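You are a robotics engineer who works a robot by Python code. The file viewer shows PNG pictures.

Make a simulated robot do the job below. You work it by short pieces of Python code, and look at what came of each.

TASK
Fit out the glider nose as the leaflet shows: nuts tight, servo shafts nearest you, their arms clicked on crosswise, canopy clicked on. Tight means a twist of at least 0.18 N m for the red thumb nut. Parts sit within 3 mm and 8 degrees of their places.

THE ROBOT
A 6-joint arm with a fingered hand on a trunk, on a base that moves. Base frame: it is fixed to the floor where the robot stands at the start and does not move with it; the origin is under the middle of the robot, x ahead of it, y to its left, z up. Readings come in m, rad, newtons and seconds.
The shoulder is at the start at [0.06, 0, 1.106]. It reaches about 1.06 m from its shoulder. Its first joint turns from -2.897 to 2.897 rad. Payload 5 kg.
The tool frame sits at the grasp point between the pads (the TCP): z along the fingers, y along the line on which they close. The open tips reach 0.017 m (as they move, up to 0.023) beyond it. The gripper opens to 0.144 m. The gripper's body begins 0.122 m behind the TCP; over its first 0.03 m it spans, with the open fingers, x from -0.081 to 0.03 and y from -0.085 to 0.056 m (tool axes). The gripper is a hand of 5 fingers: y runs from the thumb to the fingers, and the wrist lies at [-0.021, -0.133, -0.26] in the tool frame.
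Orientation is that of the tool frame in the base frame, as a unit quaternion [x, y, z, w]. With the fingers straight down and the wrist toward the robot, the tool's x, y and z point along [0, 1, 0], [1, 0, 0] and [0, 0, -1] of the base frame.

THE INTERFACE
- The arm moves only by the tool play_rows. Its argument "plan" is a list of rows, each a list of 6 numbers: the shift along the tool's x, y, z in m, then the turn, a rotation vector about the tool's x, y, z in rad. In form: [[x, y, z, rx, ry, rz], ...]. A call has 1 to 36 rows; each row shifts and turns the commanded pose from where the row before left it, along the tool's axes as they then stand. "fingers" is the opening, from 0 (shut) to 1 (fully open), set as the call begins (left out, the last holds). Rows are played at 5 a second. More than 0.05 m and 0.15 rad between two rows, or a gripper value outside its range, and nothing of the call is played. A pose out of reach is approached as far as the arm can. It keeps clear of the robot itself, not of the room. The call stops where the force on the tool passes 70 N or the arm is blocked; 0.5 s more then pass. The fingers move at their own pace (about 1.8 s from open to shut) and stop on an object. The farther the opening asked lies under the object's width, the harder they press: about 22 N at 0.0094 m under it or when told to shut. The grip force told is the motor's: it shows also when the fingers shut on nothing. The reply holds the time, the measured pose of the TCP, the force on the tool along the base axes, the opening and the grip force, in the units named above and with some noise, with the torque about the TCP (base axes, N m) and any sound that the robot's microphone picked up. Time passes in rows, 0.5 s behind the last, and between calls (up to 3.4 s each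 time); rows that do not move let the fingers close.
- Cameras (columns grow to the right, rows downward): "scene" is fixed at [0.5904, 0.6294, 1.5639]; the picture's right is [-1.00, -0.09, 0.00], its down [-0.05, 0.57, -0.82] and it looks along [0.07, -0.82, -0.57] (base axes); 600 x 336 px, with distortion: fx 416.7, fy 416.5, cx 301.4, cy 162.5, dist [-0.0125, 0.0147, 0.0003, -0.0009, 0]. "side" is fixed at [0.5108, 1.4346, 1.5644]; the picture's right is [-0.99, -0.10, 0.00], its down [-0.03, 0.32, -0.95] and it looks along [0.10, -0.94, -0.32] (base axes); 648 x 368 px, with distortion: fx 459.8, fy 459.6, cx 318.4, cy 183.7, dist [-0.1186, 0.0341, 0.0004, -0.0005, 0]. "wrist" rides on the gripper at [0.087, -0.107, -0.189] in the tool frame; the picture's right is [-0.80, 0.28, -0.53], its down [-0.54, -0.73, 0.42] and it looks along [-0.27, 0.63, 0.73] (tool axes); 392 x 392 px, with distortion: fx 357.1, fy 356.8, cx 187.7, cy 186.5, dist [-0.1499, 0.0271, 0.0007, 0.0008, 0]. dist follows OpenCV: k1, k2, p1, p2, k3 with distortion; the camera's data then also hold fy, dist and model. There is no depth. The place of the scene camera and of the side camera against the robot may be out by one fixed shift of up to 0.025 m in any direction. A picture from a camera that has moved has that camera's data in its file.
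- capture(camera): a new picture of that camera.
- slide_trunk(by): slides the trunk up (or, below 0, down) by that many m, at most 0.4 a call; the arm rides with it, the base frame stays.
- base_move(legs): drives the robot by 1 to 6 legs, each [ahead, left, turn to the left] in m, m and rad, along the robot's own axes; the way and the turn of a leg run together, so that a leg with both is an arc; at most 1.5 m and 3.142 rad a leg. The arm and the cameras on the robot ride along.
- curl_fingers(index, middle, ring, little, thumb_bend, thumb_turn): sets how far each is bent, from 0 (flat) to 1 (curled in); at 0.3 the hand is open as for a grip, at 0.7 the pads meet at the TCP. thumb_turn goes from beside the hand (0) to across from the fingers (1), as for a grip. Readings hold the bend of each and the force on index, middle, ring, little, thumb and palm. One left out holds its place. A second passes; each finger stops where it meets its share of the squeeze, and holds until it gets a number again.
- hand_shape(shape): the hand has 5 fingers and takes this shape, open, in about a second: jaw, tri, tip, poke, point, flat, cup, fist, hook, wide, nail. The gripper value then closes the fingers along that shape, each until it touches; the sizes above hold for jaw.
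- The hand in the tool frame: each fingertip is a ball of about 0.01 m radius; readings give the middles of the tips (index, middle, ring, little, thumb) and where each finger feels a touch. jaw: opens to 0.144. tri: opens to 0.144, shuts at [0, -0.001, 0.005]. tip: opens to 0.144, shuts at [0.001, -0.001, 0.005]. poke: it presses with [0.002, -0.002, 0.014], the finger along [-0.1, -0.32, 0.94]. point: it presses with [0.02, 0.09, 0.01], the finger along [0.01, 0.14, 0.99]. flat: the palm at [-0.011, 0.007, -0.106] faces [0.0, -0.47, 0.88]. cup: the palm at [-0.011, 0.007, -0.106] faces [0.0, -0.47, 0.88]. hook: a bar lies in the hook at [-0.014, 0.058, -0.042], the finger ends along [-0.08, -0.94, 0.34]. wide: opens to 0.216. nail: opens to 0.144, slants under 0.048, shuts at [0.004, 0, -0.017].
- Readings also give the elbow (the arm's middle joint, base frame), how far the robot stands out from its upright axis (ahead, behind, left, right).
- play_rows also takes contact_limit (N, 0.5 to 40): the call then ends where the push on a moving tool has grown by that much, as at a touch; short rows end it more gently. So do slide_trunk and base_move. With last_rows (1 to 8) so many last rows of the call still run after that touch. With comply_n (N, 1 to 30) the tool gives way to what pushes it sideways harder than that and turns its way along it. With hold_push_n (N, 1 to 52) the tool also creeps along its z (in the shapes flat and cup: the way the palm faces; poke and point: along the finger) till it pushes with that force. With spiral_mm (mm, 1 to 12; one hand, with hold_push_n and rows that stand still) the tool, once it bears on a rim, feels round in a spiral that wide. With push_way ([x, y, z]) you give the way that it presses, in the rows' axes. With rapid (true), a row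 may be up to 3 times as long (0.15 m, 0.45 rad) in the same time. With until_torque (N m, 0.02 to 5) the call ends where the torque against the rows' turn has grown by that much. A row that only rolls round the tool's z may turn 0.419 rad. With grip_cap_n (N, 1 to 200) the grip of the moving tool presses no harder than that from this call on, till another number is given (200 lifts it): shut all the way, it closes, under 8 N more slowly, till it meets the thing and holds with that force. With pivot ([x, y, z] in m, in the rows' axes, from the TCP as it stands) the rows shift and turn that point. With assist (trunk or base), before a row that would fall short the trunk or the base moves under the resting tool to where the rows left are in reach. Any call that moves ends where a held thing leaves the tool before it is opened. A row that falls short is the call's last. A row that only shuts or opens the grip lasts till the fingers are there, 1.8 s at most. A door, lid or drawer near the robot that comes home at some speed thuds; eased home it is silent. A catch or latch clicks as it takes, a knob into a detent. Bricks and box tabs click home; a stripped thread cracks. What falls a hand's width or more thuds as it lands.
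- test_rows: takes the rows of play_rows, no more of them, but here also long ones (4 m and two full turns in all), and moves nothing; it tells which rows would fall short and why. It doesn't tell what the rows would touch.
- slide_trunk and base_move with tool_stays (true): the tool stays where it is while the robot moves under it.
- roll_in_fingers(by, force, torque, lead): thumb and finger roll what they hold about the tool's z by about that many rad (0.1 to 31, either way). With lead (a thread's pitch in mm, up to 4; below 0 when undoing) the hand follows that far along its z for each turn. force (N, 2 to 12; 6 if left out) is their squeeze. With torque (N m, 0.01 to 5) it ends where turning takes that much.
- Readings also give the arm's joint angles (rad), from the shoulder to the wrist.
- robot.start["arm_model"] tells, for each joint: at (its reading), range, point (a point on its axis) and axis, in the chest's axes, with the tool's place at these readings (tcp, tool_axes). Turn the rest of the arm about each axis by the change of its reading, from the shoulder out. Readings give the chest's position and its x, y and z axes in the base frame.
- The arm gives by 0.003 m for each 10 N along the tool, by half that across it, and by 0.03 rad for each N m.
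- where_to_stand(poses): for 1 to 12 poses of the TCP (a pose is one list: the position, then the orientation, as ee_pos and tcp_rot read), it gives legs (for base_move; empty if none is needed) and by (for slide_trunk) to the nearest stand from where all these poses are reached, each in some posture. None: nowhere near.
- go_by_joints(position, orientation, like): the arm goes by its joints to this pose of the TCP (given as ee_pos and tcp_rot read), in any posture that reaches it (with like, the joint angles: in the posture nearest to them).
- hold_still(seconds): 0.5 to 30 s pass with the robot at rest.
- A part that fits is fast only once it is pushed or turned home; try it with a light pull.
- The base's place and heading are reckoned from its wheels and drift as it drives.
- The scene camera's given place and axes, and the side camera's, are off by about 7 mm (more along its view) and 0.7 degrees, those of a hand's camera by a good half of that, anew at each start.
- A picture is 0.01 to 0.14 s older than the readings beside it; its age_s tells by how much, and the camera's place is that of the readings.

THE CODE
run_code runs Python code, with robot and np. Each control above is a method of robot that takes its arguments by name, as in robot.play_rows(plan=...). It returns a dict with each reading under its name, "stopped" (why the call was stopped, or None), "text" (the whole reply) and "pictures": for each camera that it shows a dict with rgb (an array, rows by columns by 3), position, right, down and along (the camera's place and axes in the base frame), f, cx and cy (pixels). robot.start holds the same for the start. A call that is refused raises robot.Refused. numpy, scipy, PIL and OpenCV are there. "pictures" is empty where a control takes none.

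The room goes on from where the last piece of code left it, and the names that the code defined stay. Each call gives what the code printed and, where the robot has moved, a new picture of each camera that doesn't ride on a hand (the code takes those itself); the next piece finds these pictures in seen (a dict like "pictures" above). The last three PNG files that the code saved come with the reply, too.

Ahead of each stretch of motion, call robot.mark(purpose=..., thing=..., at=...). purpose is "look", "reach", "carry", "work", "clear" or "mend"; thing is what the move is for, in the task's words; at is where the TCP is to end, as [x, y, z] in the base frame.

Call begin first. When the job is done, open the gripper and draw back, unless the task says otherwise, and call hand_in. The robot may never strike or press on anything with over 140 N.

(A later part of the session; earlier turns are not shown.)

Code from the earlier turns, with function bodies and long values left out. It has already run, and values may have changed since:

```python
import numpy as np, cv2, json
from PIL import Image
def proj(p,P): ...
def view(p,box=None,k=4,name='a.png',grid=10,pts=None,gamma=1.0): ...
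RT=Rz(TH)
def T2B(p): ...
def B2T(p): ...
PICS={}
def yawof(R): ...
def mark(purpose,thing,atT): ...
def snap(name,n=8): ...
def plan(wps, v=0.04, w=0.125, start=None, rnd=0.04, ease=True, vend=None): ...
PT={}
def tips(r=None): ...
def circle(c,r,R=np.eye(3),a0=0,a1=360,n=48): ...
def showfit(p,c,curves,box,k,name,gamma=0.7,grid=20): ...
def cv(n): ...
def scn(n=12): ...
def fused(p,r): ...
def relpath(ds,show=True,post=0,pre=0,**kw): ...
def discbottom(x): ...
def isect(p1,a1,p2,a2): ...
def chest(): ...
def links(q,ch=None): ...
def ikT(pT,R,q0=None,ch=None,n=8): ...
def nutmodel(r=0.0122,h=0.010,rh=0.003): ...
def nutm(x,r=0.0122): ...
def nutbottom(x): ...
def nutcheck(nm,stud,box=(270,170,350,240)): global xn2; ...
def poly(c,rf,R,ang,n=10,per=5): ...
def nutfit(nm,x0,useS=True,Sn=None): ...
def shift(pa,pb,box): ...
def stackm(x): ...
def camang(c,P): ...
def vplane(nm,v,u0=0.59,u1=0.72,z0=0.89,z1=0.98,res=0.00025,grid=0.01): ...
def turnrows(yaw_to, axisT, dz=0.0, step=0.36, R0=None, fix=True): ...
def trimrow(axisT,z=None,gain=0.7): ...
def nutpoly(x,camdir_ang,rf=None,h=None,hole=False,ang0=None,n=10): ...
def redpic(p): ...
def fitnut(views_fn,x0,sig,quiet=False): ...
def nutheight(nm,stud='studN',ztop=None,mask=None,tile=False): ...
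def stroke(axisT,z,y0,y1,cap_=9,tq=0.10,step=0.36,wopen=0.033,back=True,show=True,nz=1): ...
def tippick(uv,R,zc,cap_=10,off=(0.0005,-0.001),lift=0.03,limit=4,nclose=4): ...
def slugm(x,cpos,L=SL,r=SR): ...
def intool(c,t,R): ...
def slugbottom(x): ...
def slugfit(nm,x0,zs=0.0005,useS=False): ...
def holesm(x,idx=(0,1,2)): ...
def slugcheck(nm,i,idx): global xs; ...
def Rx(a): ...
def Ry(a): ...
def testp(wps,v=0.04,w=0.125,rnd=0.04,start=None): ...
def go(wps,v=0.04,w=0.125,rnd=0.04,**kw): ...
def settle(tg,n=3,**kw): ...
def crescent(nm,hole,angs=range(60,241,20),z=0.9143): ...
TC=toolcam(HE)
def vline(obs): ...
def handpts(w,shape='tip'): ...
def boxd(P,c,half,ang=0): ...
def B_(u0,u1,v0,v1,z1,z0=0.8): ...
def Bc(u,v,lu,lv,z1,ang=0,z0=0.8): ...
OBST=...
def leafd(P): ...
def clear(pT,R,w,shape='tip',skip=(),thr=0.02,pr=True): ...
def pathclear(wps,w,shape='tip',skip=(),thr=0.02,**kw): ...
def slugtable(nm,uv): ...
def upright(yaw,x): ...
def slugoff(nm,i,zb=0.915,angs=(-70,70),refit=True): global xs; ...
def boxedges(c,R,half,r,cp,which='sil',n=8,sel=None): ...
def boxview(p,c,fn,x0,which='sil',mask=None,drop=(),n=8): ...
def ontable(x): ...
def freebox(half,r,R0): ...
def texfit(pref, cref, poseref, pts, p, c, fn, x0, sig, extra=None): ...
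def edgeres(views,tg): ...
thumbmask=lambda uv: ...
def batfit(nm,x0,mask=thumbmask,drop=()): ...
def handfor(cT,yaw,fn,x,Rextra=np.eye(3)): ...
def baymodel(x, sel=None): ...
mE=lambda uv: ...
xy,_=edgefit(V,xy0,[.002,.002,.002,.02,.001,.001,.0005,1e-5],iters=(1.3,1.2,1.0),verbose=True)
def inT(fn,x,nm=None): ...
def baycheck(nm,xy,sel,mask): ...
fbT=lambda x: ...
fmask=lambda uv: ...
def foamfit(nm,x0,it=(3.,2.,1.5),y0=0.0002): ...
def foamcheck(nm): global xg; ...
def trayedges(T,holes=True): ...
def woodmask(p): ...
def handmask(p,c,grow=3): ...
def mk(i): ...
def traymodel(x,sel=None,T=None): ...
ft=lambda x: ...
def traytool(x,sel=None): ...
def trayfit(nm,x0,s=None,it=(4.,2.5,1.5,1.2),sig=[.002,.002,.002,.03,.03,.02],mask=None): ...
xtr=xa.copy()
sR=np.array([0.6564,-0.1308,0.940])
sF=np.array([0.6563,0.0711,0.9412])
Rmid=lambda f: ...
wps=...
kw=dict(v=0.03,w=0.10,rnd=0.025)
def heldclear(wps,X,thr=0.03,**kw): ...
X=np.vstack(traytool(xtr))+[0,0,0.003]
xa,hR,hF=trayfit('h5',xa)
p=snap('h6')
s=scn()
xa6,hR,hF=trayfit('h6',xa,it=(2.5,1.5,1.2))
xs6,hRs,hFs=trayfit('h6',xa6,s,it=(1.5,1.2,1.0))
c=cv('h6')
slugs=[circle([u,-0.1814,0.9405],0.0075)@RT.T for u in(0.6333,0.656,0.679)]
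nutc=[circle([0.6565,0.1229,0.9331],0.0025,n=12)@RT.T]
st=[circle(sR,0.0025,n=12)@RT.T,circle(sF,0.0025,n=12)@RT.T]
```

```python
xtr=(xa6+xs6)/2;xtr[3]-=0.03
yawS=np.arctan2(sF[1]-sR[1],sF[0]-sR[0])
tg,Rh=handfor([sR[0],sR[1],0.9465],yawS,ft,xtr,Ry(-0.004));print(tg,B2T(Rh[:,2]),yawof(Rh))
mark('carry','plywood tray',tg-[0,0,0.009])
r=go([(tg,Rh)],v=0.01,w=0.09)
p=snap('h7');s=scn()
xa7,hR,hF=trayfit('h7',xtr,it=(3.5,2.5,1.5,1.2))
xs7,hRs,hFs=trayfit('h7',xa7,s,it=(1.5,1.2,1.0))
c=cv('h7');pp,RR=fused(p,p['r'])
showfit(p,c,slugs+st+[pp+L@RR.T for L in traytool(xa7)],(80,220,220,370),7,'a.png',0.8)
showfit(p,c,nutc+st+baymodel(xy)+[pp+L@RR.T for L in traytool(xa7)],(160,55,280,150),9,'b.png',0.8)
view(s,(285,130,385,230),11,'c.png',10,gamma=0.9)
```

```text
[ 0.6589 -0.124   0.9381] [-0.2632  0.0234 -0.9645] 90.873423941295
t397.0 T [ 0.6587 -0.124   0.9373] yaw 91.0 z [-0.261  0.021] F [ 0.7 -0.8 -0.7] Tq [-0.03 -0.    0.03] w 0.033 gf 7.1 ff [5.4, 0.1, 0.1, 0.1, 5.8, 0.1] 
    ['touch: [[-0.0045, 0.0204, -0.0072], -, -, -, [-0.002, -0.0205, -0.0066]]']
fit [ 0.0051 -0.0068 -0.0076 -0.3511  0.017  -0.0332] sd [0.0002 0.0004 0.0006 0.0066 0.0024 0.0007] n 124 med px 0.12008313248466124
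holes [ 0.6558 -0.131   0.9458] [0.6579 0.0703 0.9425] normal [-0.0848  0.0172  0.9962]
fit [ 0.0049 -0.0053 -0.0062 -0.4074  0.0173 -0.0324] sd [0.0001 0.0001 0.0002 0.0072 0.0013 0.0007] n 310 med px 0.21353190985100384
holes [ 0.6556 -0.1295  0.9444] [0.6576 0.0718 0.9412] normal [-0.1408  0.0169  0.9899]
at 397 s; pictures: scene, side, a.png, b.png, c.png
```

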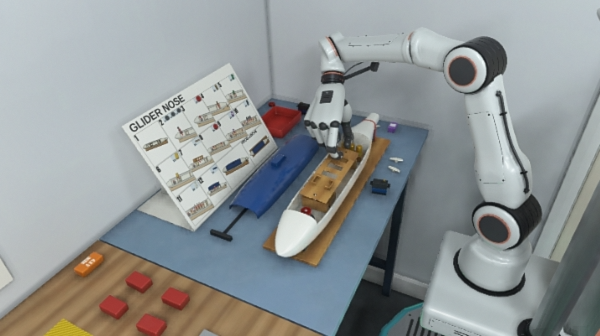

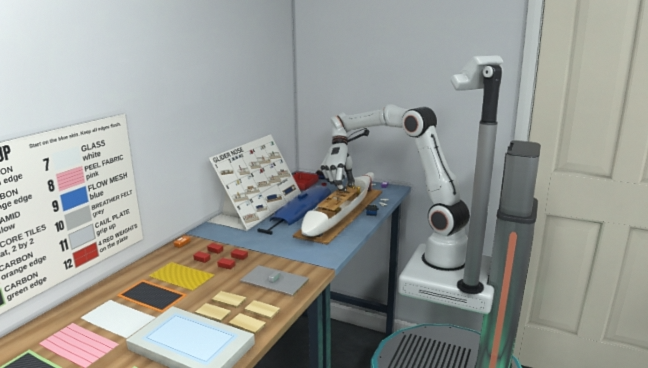

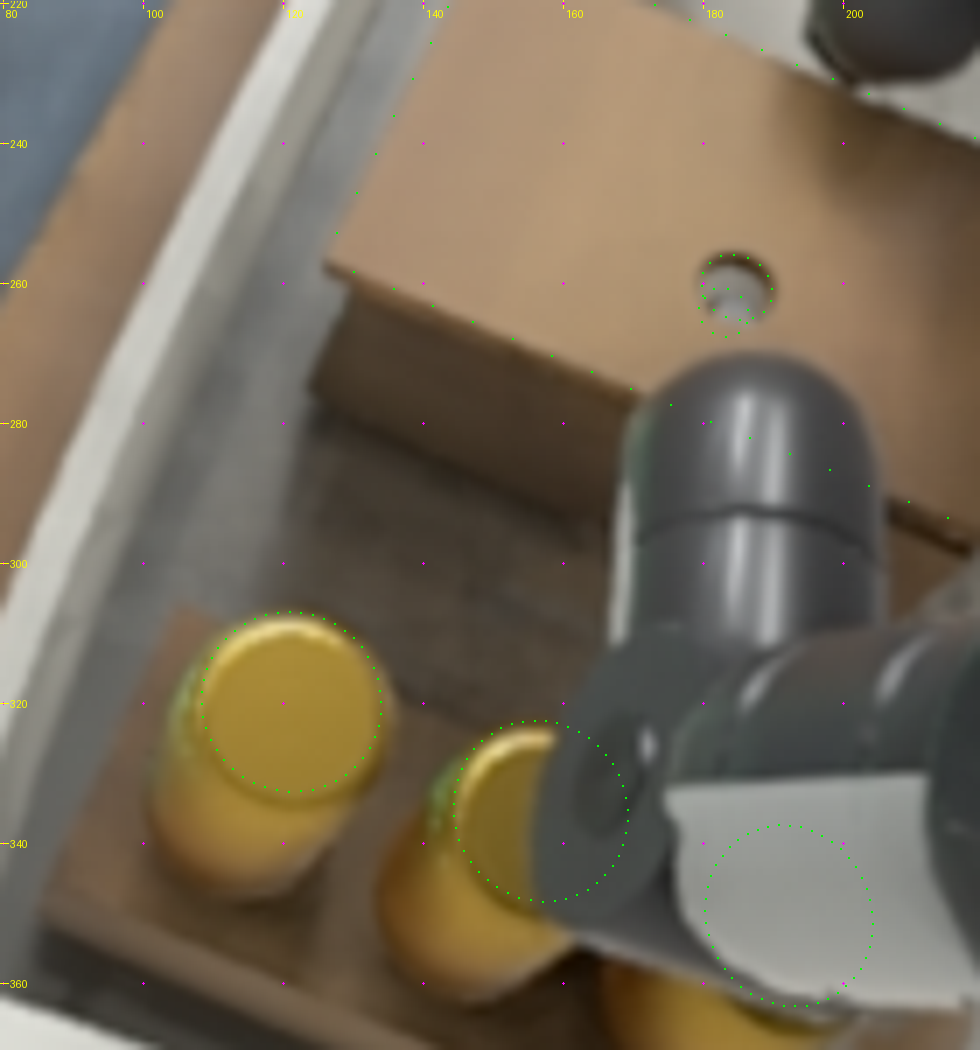

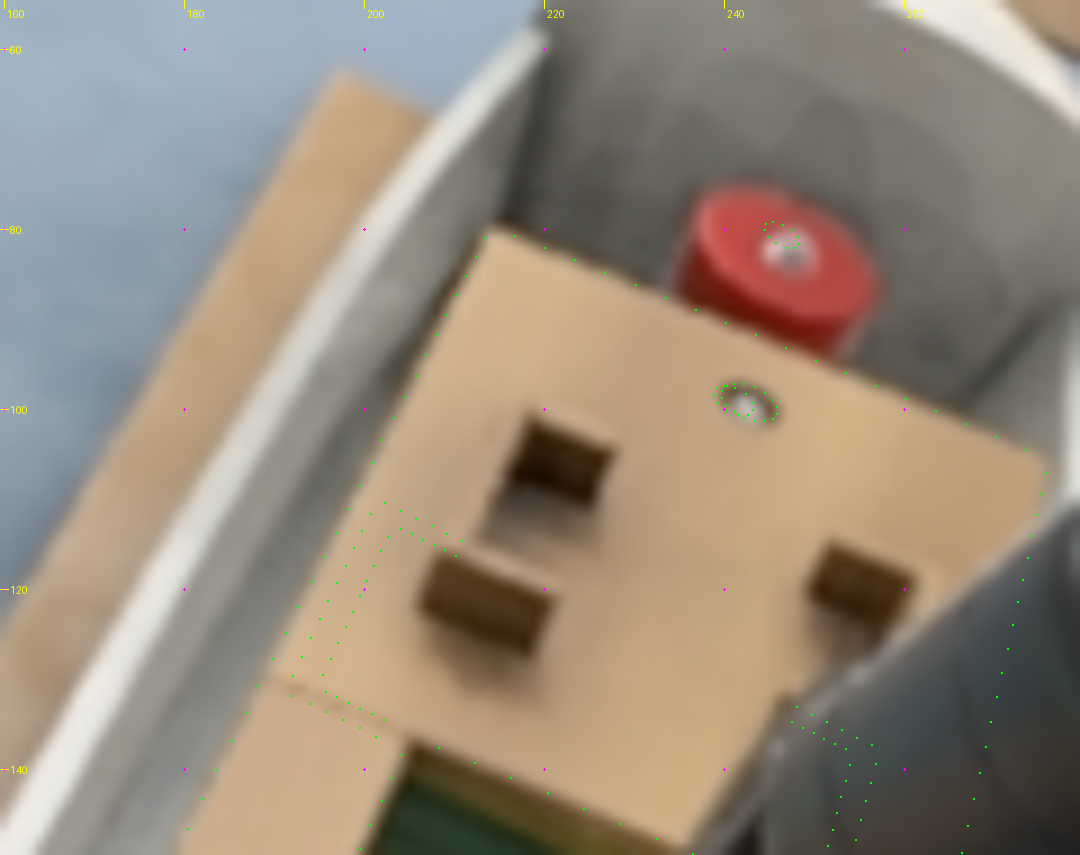

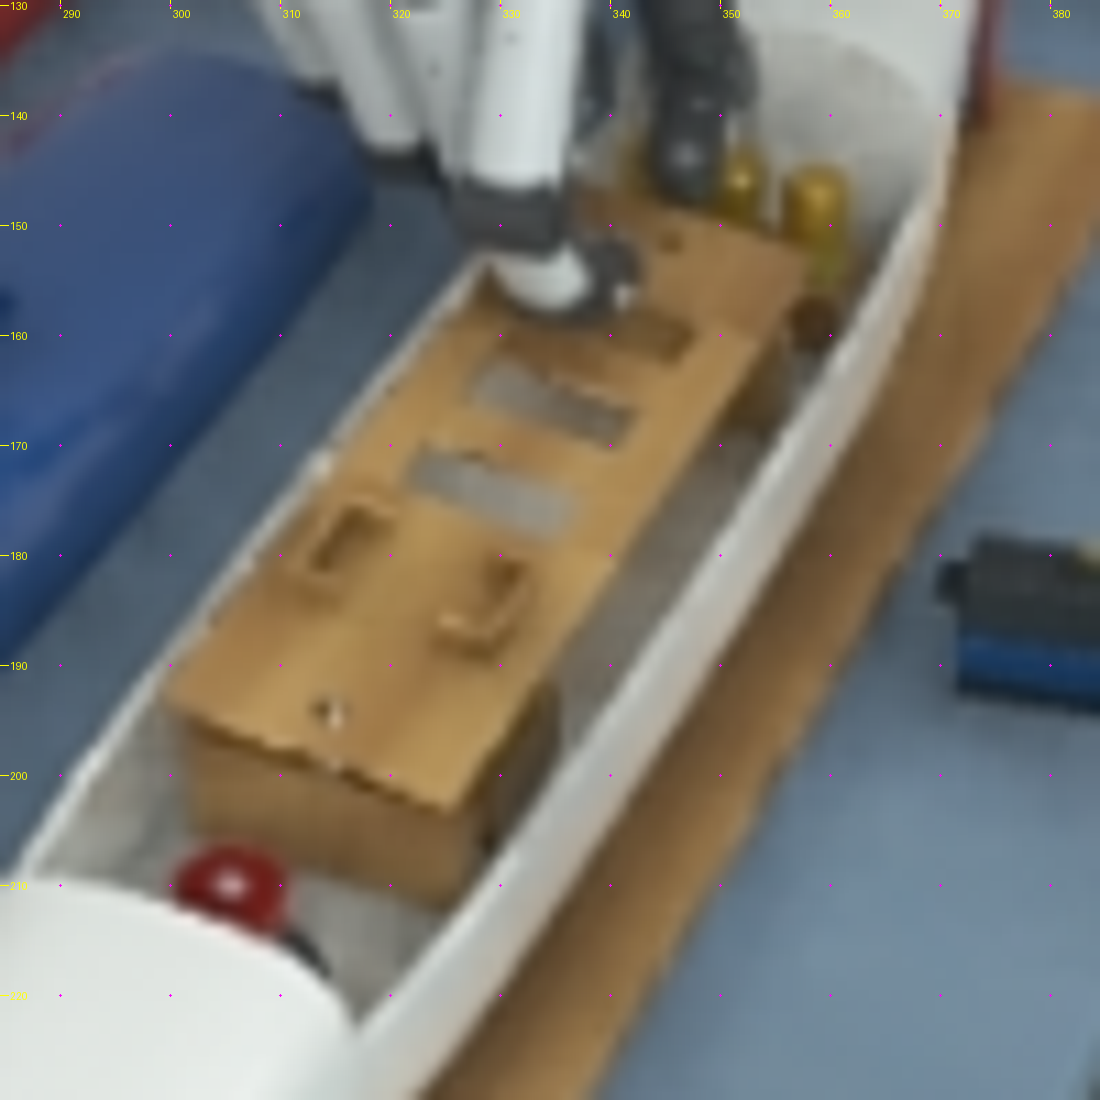

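```python
r=relpath([[0.0005,-0.0003,-0.002],[0,0,-0.002],[0,0,-0.002],[0,0,-0.0015]],contact_limit=2.5)
p=snap('h8');s=scn()
xa8,hR,hF=trayfit('h8',xa7,it=(4.5,3.5,2.5,1.5,1.2),sig=[.002,.002,.002,.1,.03,.02])
view(p,(110,60,290,340),4.5,'a.png',20,gamma=0.8)
view(s,(285,130,385,230),11,'c.png',10,gamma=0.9)
```

```text
t398.1 T [ 0.6585 -0.1249  0.9356] yaw 91.0 z [-0.262  0.02 ] F [ 0.7  0.8 -0.3] Tq [-0.04  0.01  0.  ] w 0.033 gf 7.0 ff [5.0, 0.1, 0.0, 0.0, 7.9, 0.0] STOP:stopped in row 3: the force on the tool changed by as much as was asked; the commanded pose now lies on the row's line, as far along as the tool got
    ['touch: [[-0.0045, 0.019, -0.0069], -, -, -, [0.0042, -0.021, -0.009]]', "stopped in row 3: the force on the tool changed by as much as was asked; the commanded pose now lies on the row's line, as far along as the tool got"]
fit [ 0.0058 -0.0075 -0.012  -0.0312  0.0396 -0.0412] sd [0.0002 0.0004 0.0006 0.0065 0.0021 0.001 ] n 114 med px 0.19625673302736227
holes [ 0.6562 -0.1328  0.9485] [0.658  0.0684 0.9394] normal [0.2335 0.0422 0.9714]
at 398 s; pictures: scene, side, a.png, c.png
```

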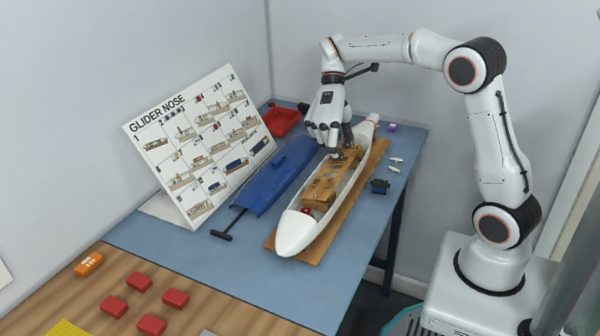

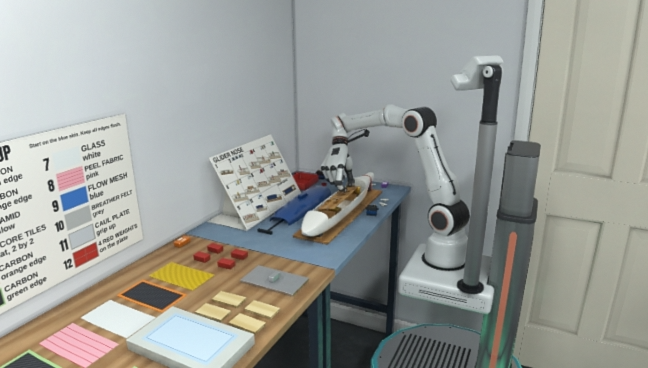

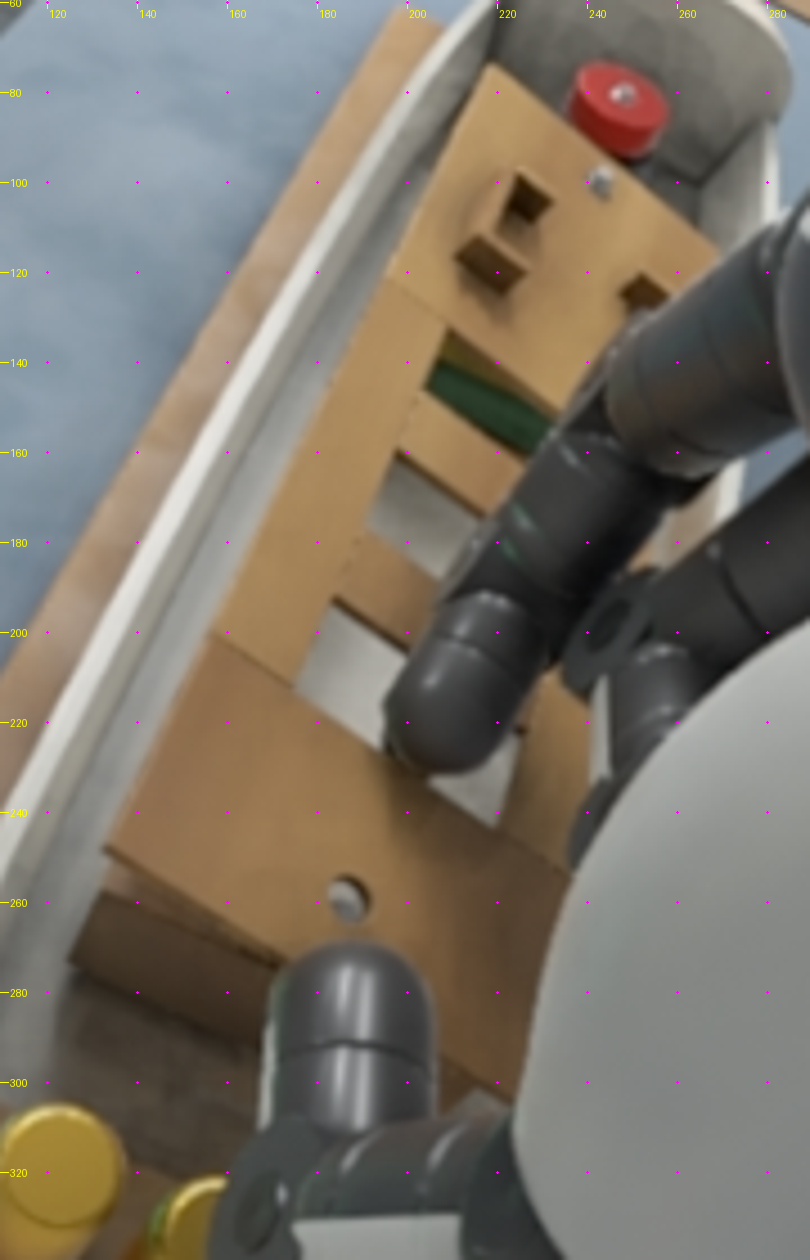

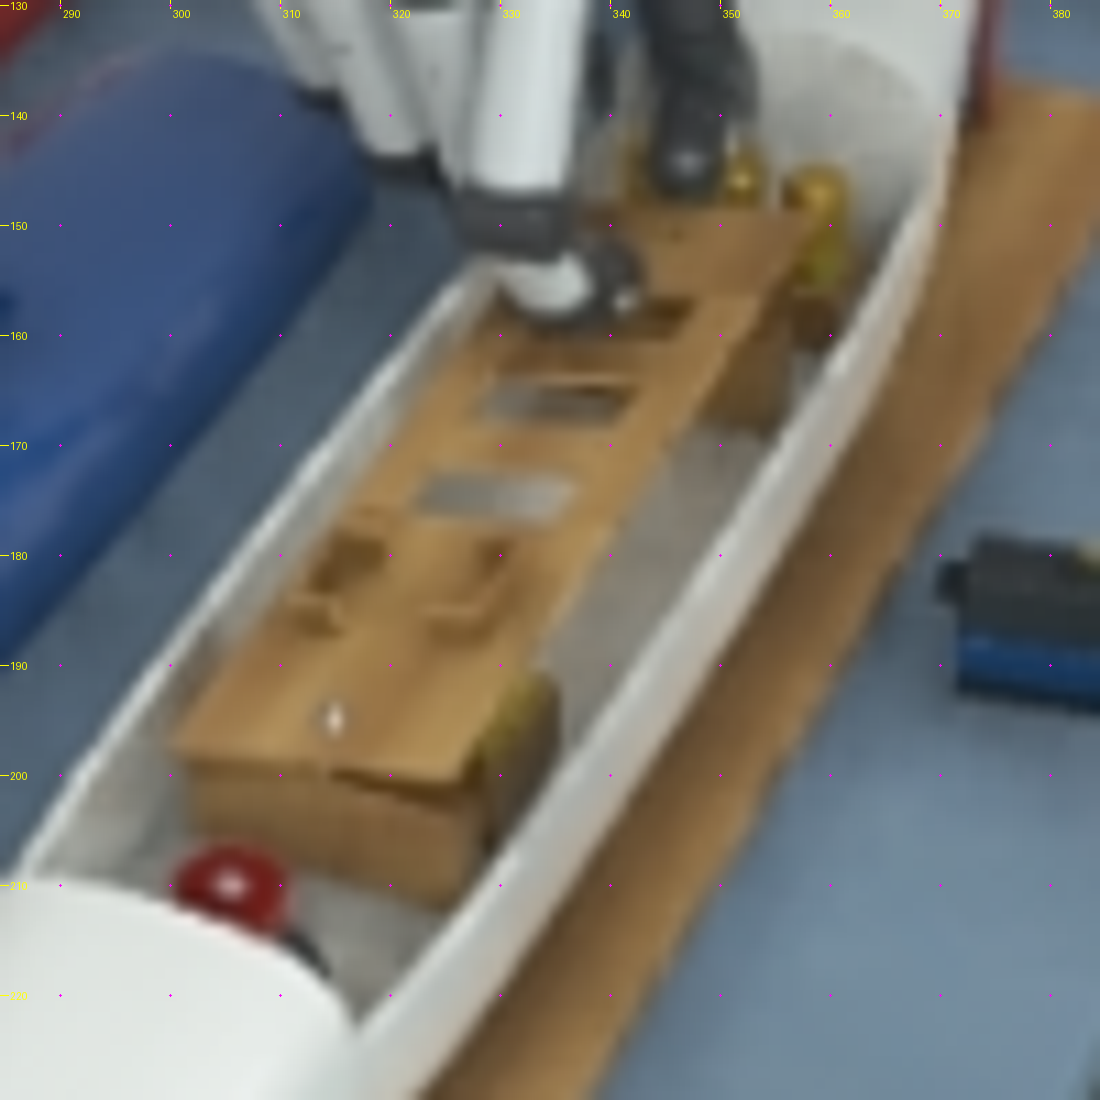

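```python
xs8,hRs,hFs=trayfit('h8',xa8,s,it=(1.5,1.2,1.0),sig=[.002,.002,.002,.1,.03,.02])
ims=[]
for nm,x in(('h7',xa7),('h8',xa8)):
    q=PICS[nm];c=cv(nm);pp,RR=fused(q,q['r'])
    for cur in([],st+[pp+L@RR.T for L in traytool(x,['hR'])]):
        showfit(q,c,cur,(172,248,198,274),18,'t.png',1.0,grid=0);ims.append(np.array(Image.open('t.png')))
Image.fromarray(np.vstack([np.hstack(ims[:2]),np.hstack(ims[2:])])).save('a.png')
ims=[]
for nm,x in(('h7',xa7),('h8',xa8)):
    q=PICS[nm];c=cv(nm);pp,RR=fused(q,q['r'])
    for cur in([],st+nutc+[pp+L@RR.T for L in traytool(x,['hF'])]):
        showfit(q,c,cur,(228,74,260,106),15,'t.png',1.0,grid=0);ims.append(np.array(Image.open('t.png')))
Image.fromarray(np.vstack([np.hstack(ims[:2]),np.hstack(ims[2:])])).save('b.png')
pp,RR=fused(p,p['r']);showfit(s,s,st+[pp+L@RR.T for L in traytool(xs8)],(295,138,365,208),15,'c.png',0.9)
```

```text
fit [ 0.005  -0.0055 -0.0087 -0.0211  0.0319 -0.0386] sd [0.0001 0.0001 0.0002 0.0043 0.0011 0.0008] n 307 med px 0.26573943429492375
holes [ 0.6561 -0.1307  0.9452] [0.6577 0.0705 0.9376] normal [0.2433 0.0345 0.9693]
at 398 s; pictures: t.png, b.png, c.png
```

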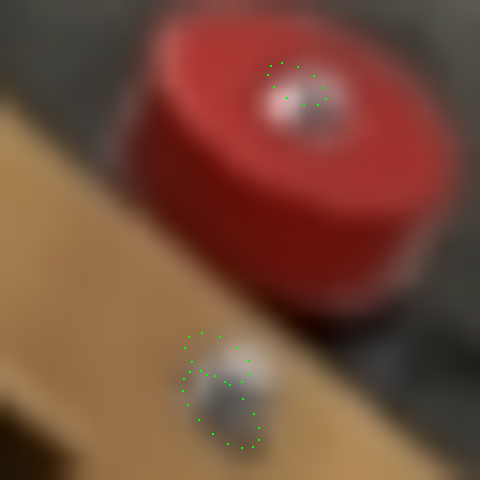

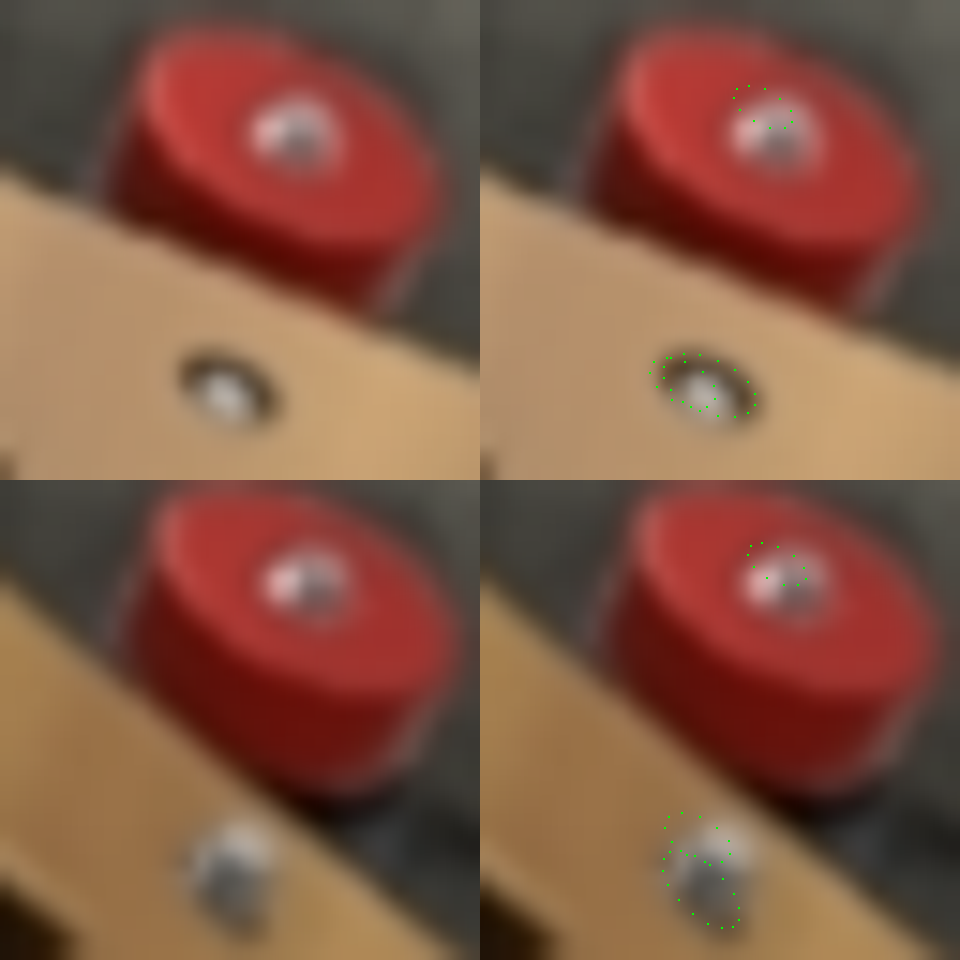

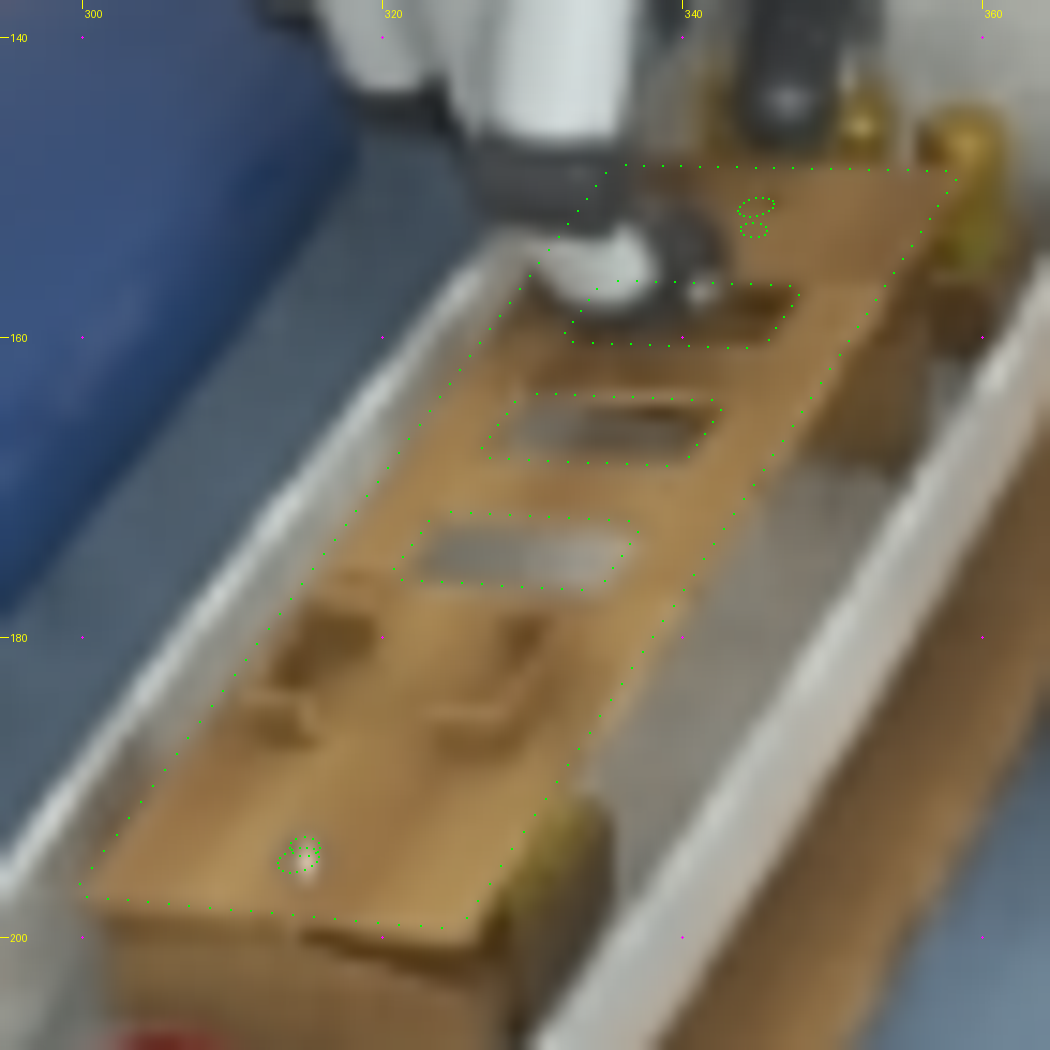

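View a.png

```text
The path a.png is not an absolute path, it should start with `/`. Maybe you meant /a.png?
```

```python
import os;print(os.getcwd())
im=Image.open('a.png');im.save('d.png')
for nm in('h7','h8'):
    c=cv(nm);d=T2B(sR)-c['position'];print(B2T(d/np.linalg.norm(d)))
    o=proj(c,T2B(sR))[0]
    for dd in([.001,0,0],[0,.001,0],[0,0,.001]): print(dd,(proj(c,T2B(sR+dd))[0]-o).round(2))
```

```text
/workdir/runs/start0
[ 0.1412  0.4807 -0.8654]
[0.001, 0, 0] [1.36 0.62]
[0, 0.001, 0] [ 0.44 -1.25]
[0, 0, 0.001] [ 0.47 -0.6 ]
[ 0.1417  0.4862 -0.8623]
[0.001, 0, 0] [1.36 0.62]
[0, 0.001, 0] [ 0.44 -1.25]
[0, 0, 0.001] [ 0.48 -0.61]
at 398 s; pictures: d.png
```

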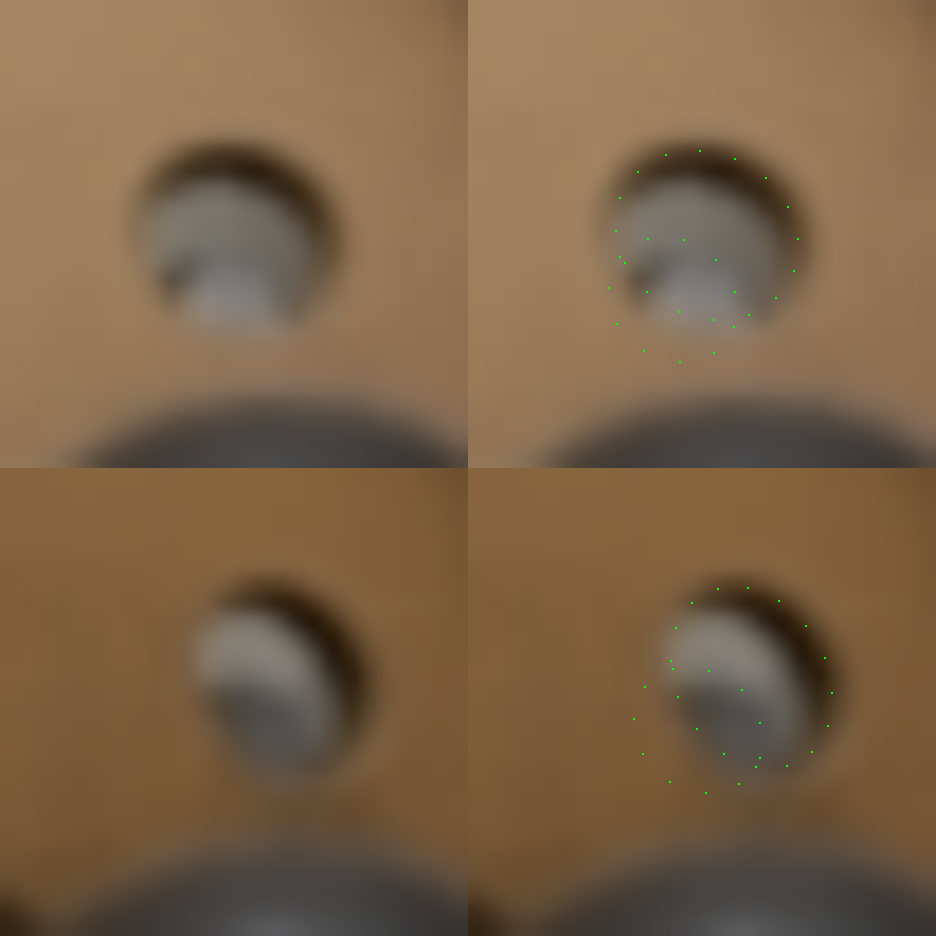

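```python
def trayhand(hR_,hF_,roll,x):
    ex=T2B(np.array(hF_)-hR_);ex/=np.linalg.norm(ex);ey=np.cross([0,0,1],ex);ey/=np.linalg.norm(ey);Rw=np.c_[ex,ey,np.cross(ex,ey)]@Rx(roll)
    c,Rb,_,_=ft(x);Rh=Rw@Rb.T;return np.array(hR_)-B2T(Rh@c),Rh
tg,Rh=trayhand([0.6574,-0.1314,0.9457],[0.6575,0.0698,0.9380],0.03,xs8);print(tg,B2T(Rh[:,2]),yawof(Rh))
r=go([(tg,Rh)],v=0.01,w=0.09)
p=snap('h9');s=scn()
xa9,hR,hF=trayfit('h9',xa8,it=(4.5,3.5,2.5,1.5,1.2),sig=[.002,.002,.002,.1,.03,.02])
xs9,hRs,hFs=trayfit('h9',xa9,s,it=(1.5,1.2,1.0),sig=[.002,.002,.002,.1,.03,.02])
view(p,(172,248,198,274),24,'a.png',5,gamma=0.9)
view(p,(110,60,290,340),4.5,'b.png',20,gamma=0.8)
c=cv('h9');o=proj(c,T2B(sR))[0];print(o)
for dd in([.001,0,0],[0,.001,0],[0,0,.001]): print(dd,(proj(c,T2B(sR+dd))[0]-o).round(2))
```

```text
[ 0.6618 -0.1256  0.9368] [-0.0499  0.0162 -0.9986] 92.13685716597163
t399.3 T [ 0.6611 -0.1245  0.9376] yaw 92.4 z [-0.053  0.016] F [ 0.2  1.  -0.3] Tq [-0.04  0.02  0.02] w 0.0329 gf 6.8 ff [5.3, 0.0, 0.1, 0.0, 8.4, 0.0] 
    ['touch: [[-0.0043, 0.019, -0.0069], -, -, -, [0.0037, -0.0206, -0.0089]]']
fit [ 0.0057 -0.007  -0.0111 -0.0167  0.0383 -0.0429] sd [0.0002 0.0003 0.0005 0.0054 0.0015 0.0011] n 119 med px 0.19040967696356456
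holes [ 0.6564 -0.132   0.9488] [0.6565 0.0692 0.9398] normal [0.0376 0.0448 0.9983]
fit [ 0.0048 -0.0056 -0.0092 -0.0331  0.0343 -0.04  ] sd [0.0001 0.0001 0.0002 0.0049 0.001  0.0009] n 315 med px 0.24624001882893176
holes [ 0.657  -0.1304  0.9469] [0.6566 0.0707 0.9388] normal [0.0212 0.0404 0.999 ]
[180.7967 261.7564]
[0.001, 0, 0] [1.22 0.75]
[0, 0.001, 0] [ 0.48 -1.23]
[0, 0, 0.001] [ 0.74 -0.46]
at 399 s; pictures: scene, side, a.png, b.png
```

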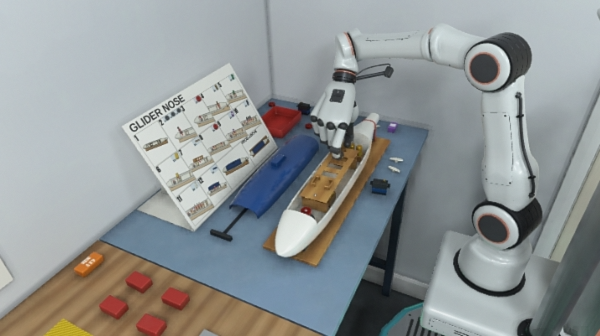

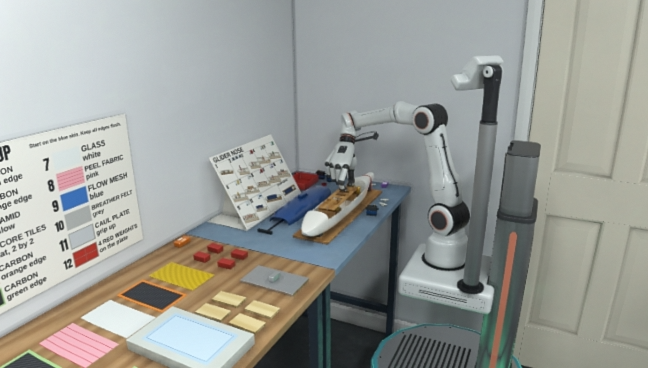

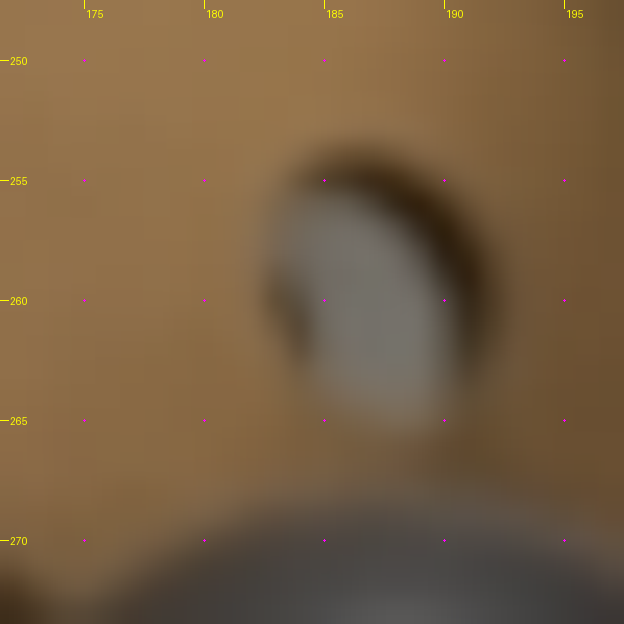

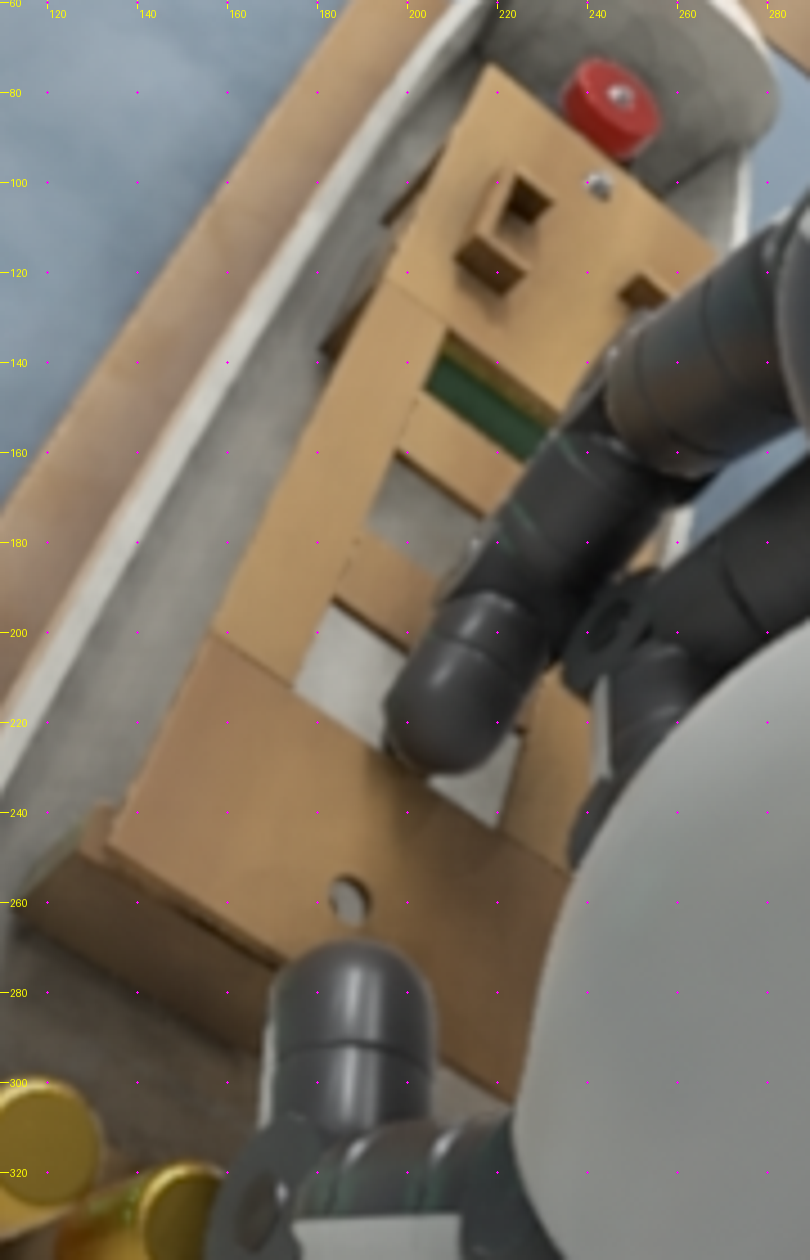

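```python
r=relpath([[0,-0.0002,-0.0015],[0,0,-0.0017]])
p=snap('h10');s=scn()
xa9,hR,hF=trayfit('h10',xa9,it=(2.5,1.5,1.2),sig=[.002,.002,.002,.1,.03,.02])
xs9,hRs,hFs=trayfit('h10',xa9,s,it=(1.5,1.2,1.0),sig=[.002,.002,.002,.1,.03,.02])
view(p,(172,248,198,274),24,'a.png',5,gamma=0.9)
c=cv('h10');o=proj(c,T2B(sR))[0];print(o)
```

```text
t400.1 T [ 0.6613 -0.1243  0.933 ] yaw 92.4 z [-0.054  0.018] F [ 1.   0.9 -1.1] Tq [-0.02  0.02 -0.05] w 0.0323 gf 7.2 ff [5.8, 0.0, 0.0, 0.0, 9.2, 0.1] 
    ['touch: [[-0.0044, 0.0189, -0.0065], -, -, -, [0.0025, -0.021, -0.0089]]']
fit [ 0.0055 -0.0074 -0.011  -0.0174  0.033  -0.0394] sd [0.0002 0.0004 0.0006 0.0066 0.0018 0.0011] n 92 med px 0.14126739895595328
holes [ 0.6568 -0.1321  0.9441] [0.6561 0.0691 0.9365] normal [0.038  0.0379 0.9986]
fit [ 0.0048 -0.0062 -0.0093 -0.0362  0.0317 -0.0378] sd [0.0001 0.0001 0.0002 0.0047 0.0012 0.0009] n 290 med px 0.23370771913889665
holes [ 0.6573 -0.1308  0.9425] [0.6564 0.0704 0.9352] normal [0.0193 0.0361 0.9992]
[183.8587 259.7336]
at 400 s; pictures: scene, side, a.png
```

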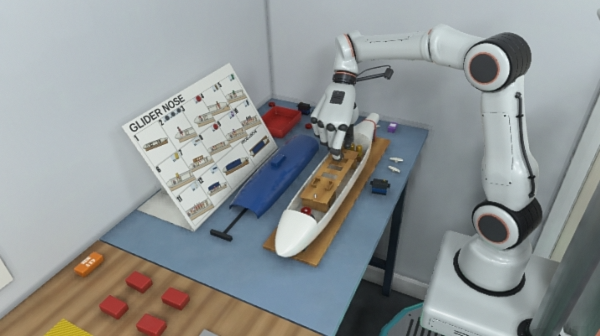

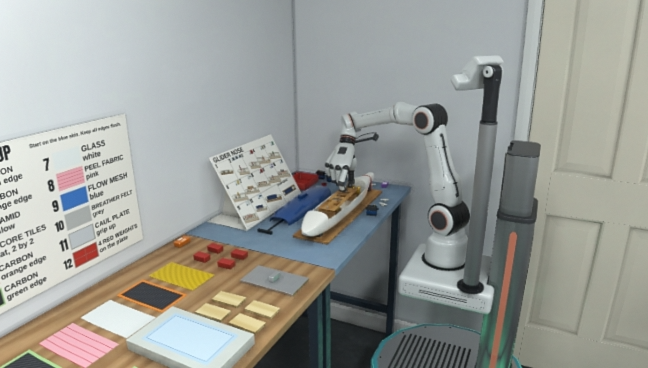

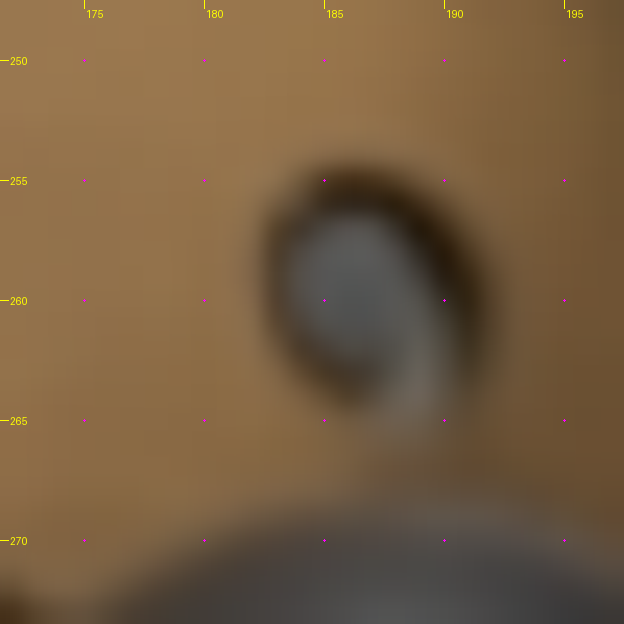

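```python
r=relpath([[0,0,-0.002],[0,0,-0.002],[0,0,-0.0015],[0,0,-0.0015]],contact_limit=2.5)
p=snap('h11');s=scn()
xa9,hR,hF=trayfit('h11',xa9,it=(2.5,1.5,1.2),sig=[.002,.002,.002,.1,.03,.02])
view(p,(110,60,290,380),4,'b.png',20,gamma=0.8)
view(s,(285,130,385,230),11,'c.png',10,gamma=0.9)
```

```text
t401.8 T [ 0.661  -0.124   0.9279] yaw 92.4 z [-0.054  0.017] F [0.5 1.5 0.3] Tq [ 0.01 -0.04 -0.05] w 0.0318 gf 6.6 ff [6.3, 0.1, 0.0, 0.1, 9.6, 0.0] STOP:stopped in row 4: the force on the tool changed by as much as was asked; the commanded pose now lies on the row's line, as far along as the tool got
    ['touch: [[-0.0044, 0.0191, -0.0072], -, -, -, [0.0028, -0.0213, -0.0089]]', "stopped in row 4: the force on the tool changed by as much as was asked; the commanded pose now lies on the row's line, as far along as the tool got"]
fit [ 0.0053 -0.0075 -0.0109 -0.017   0.0299 -0.0364] sd [0.0002 0.0004 0.0005 0.0068 0.0019 0.0011] n 103 med px 0.11734209918882275
holes [ 0.6566 -0.1319  0.9388] [0.6555 0.0693 0.9318] normal [0.0378 0.0352 0.9987]
at 402 s; pictures: scene, side, b.png, c.png
```

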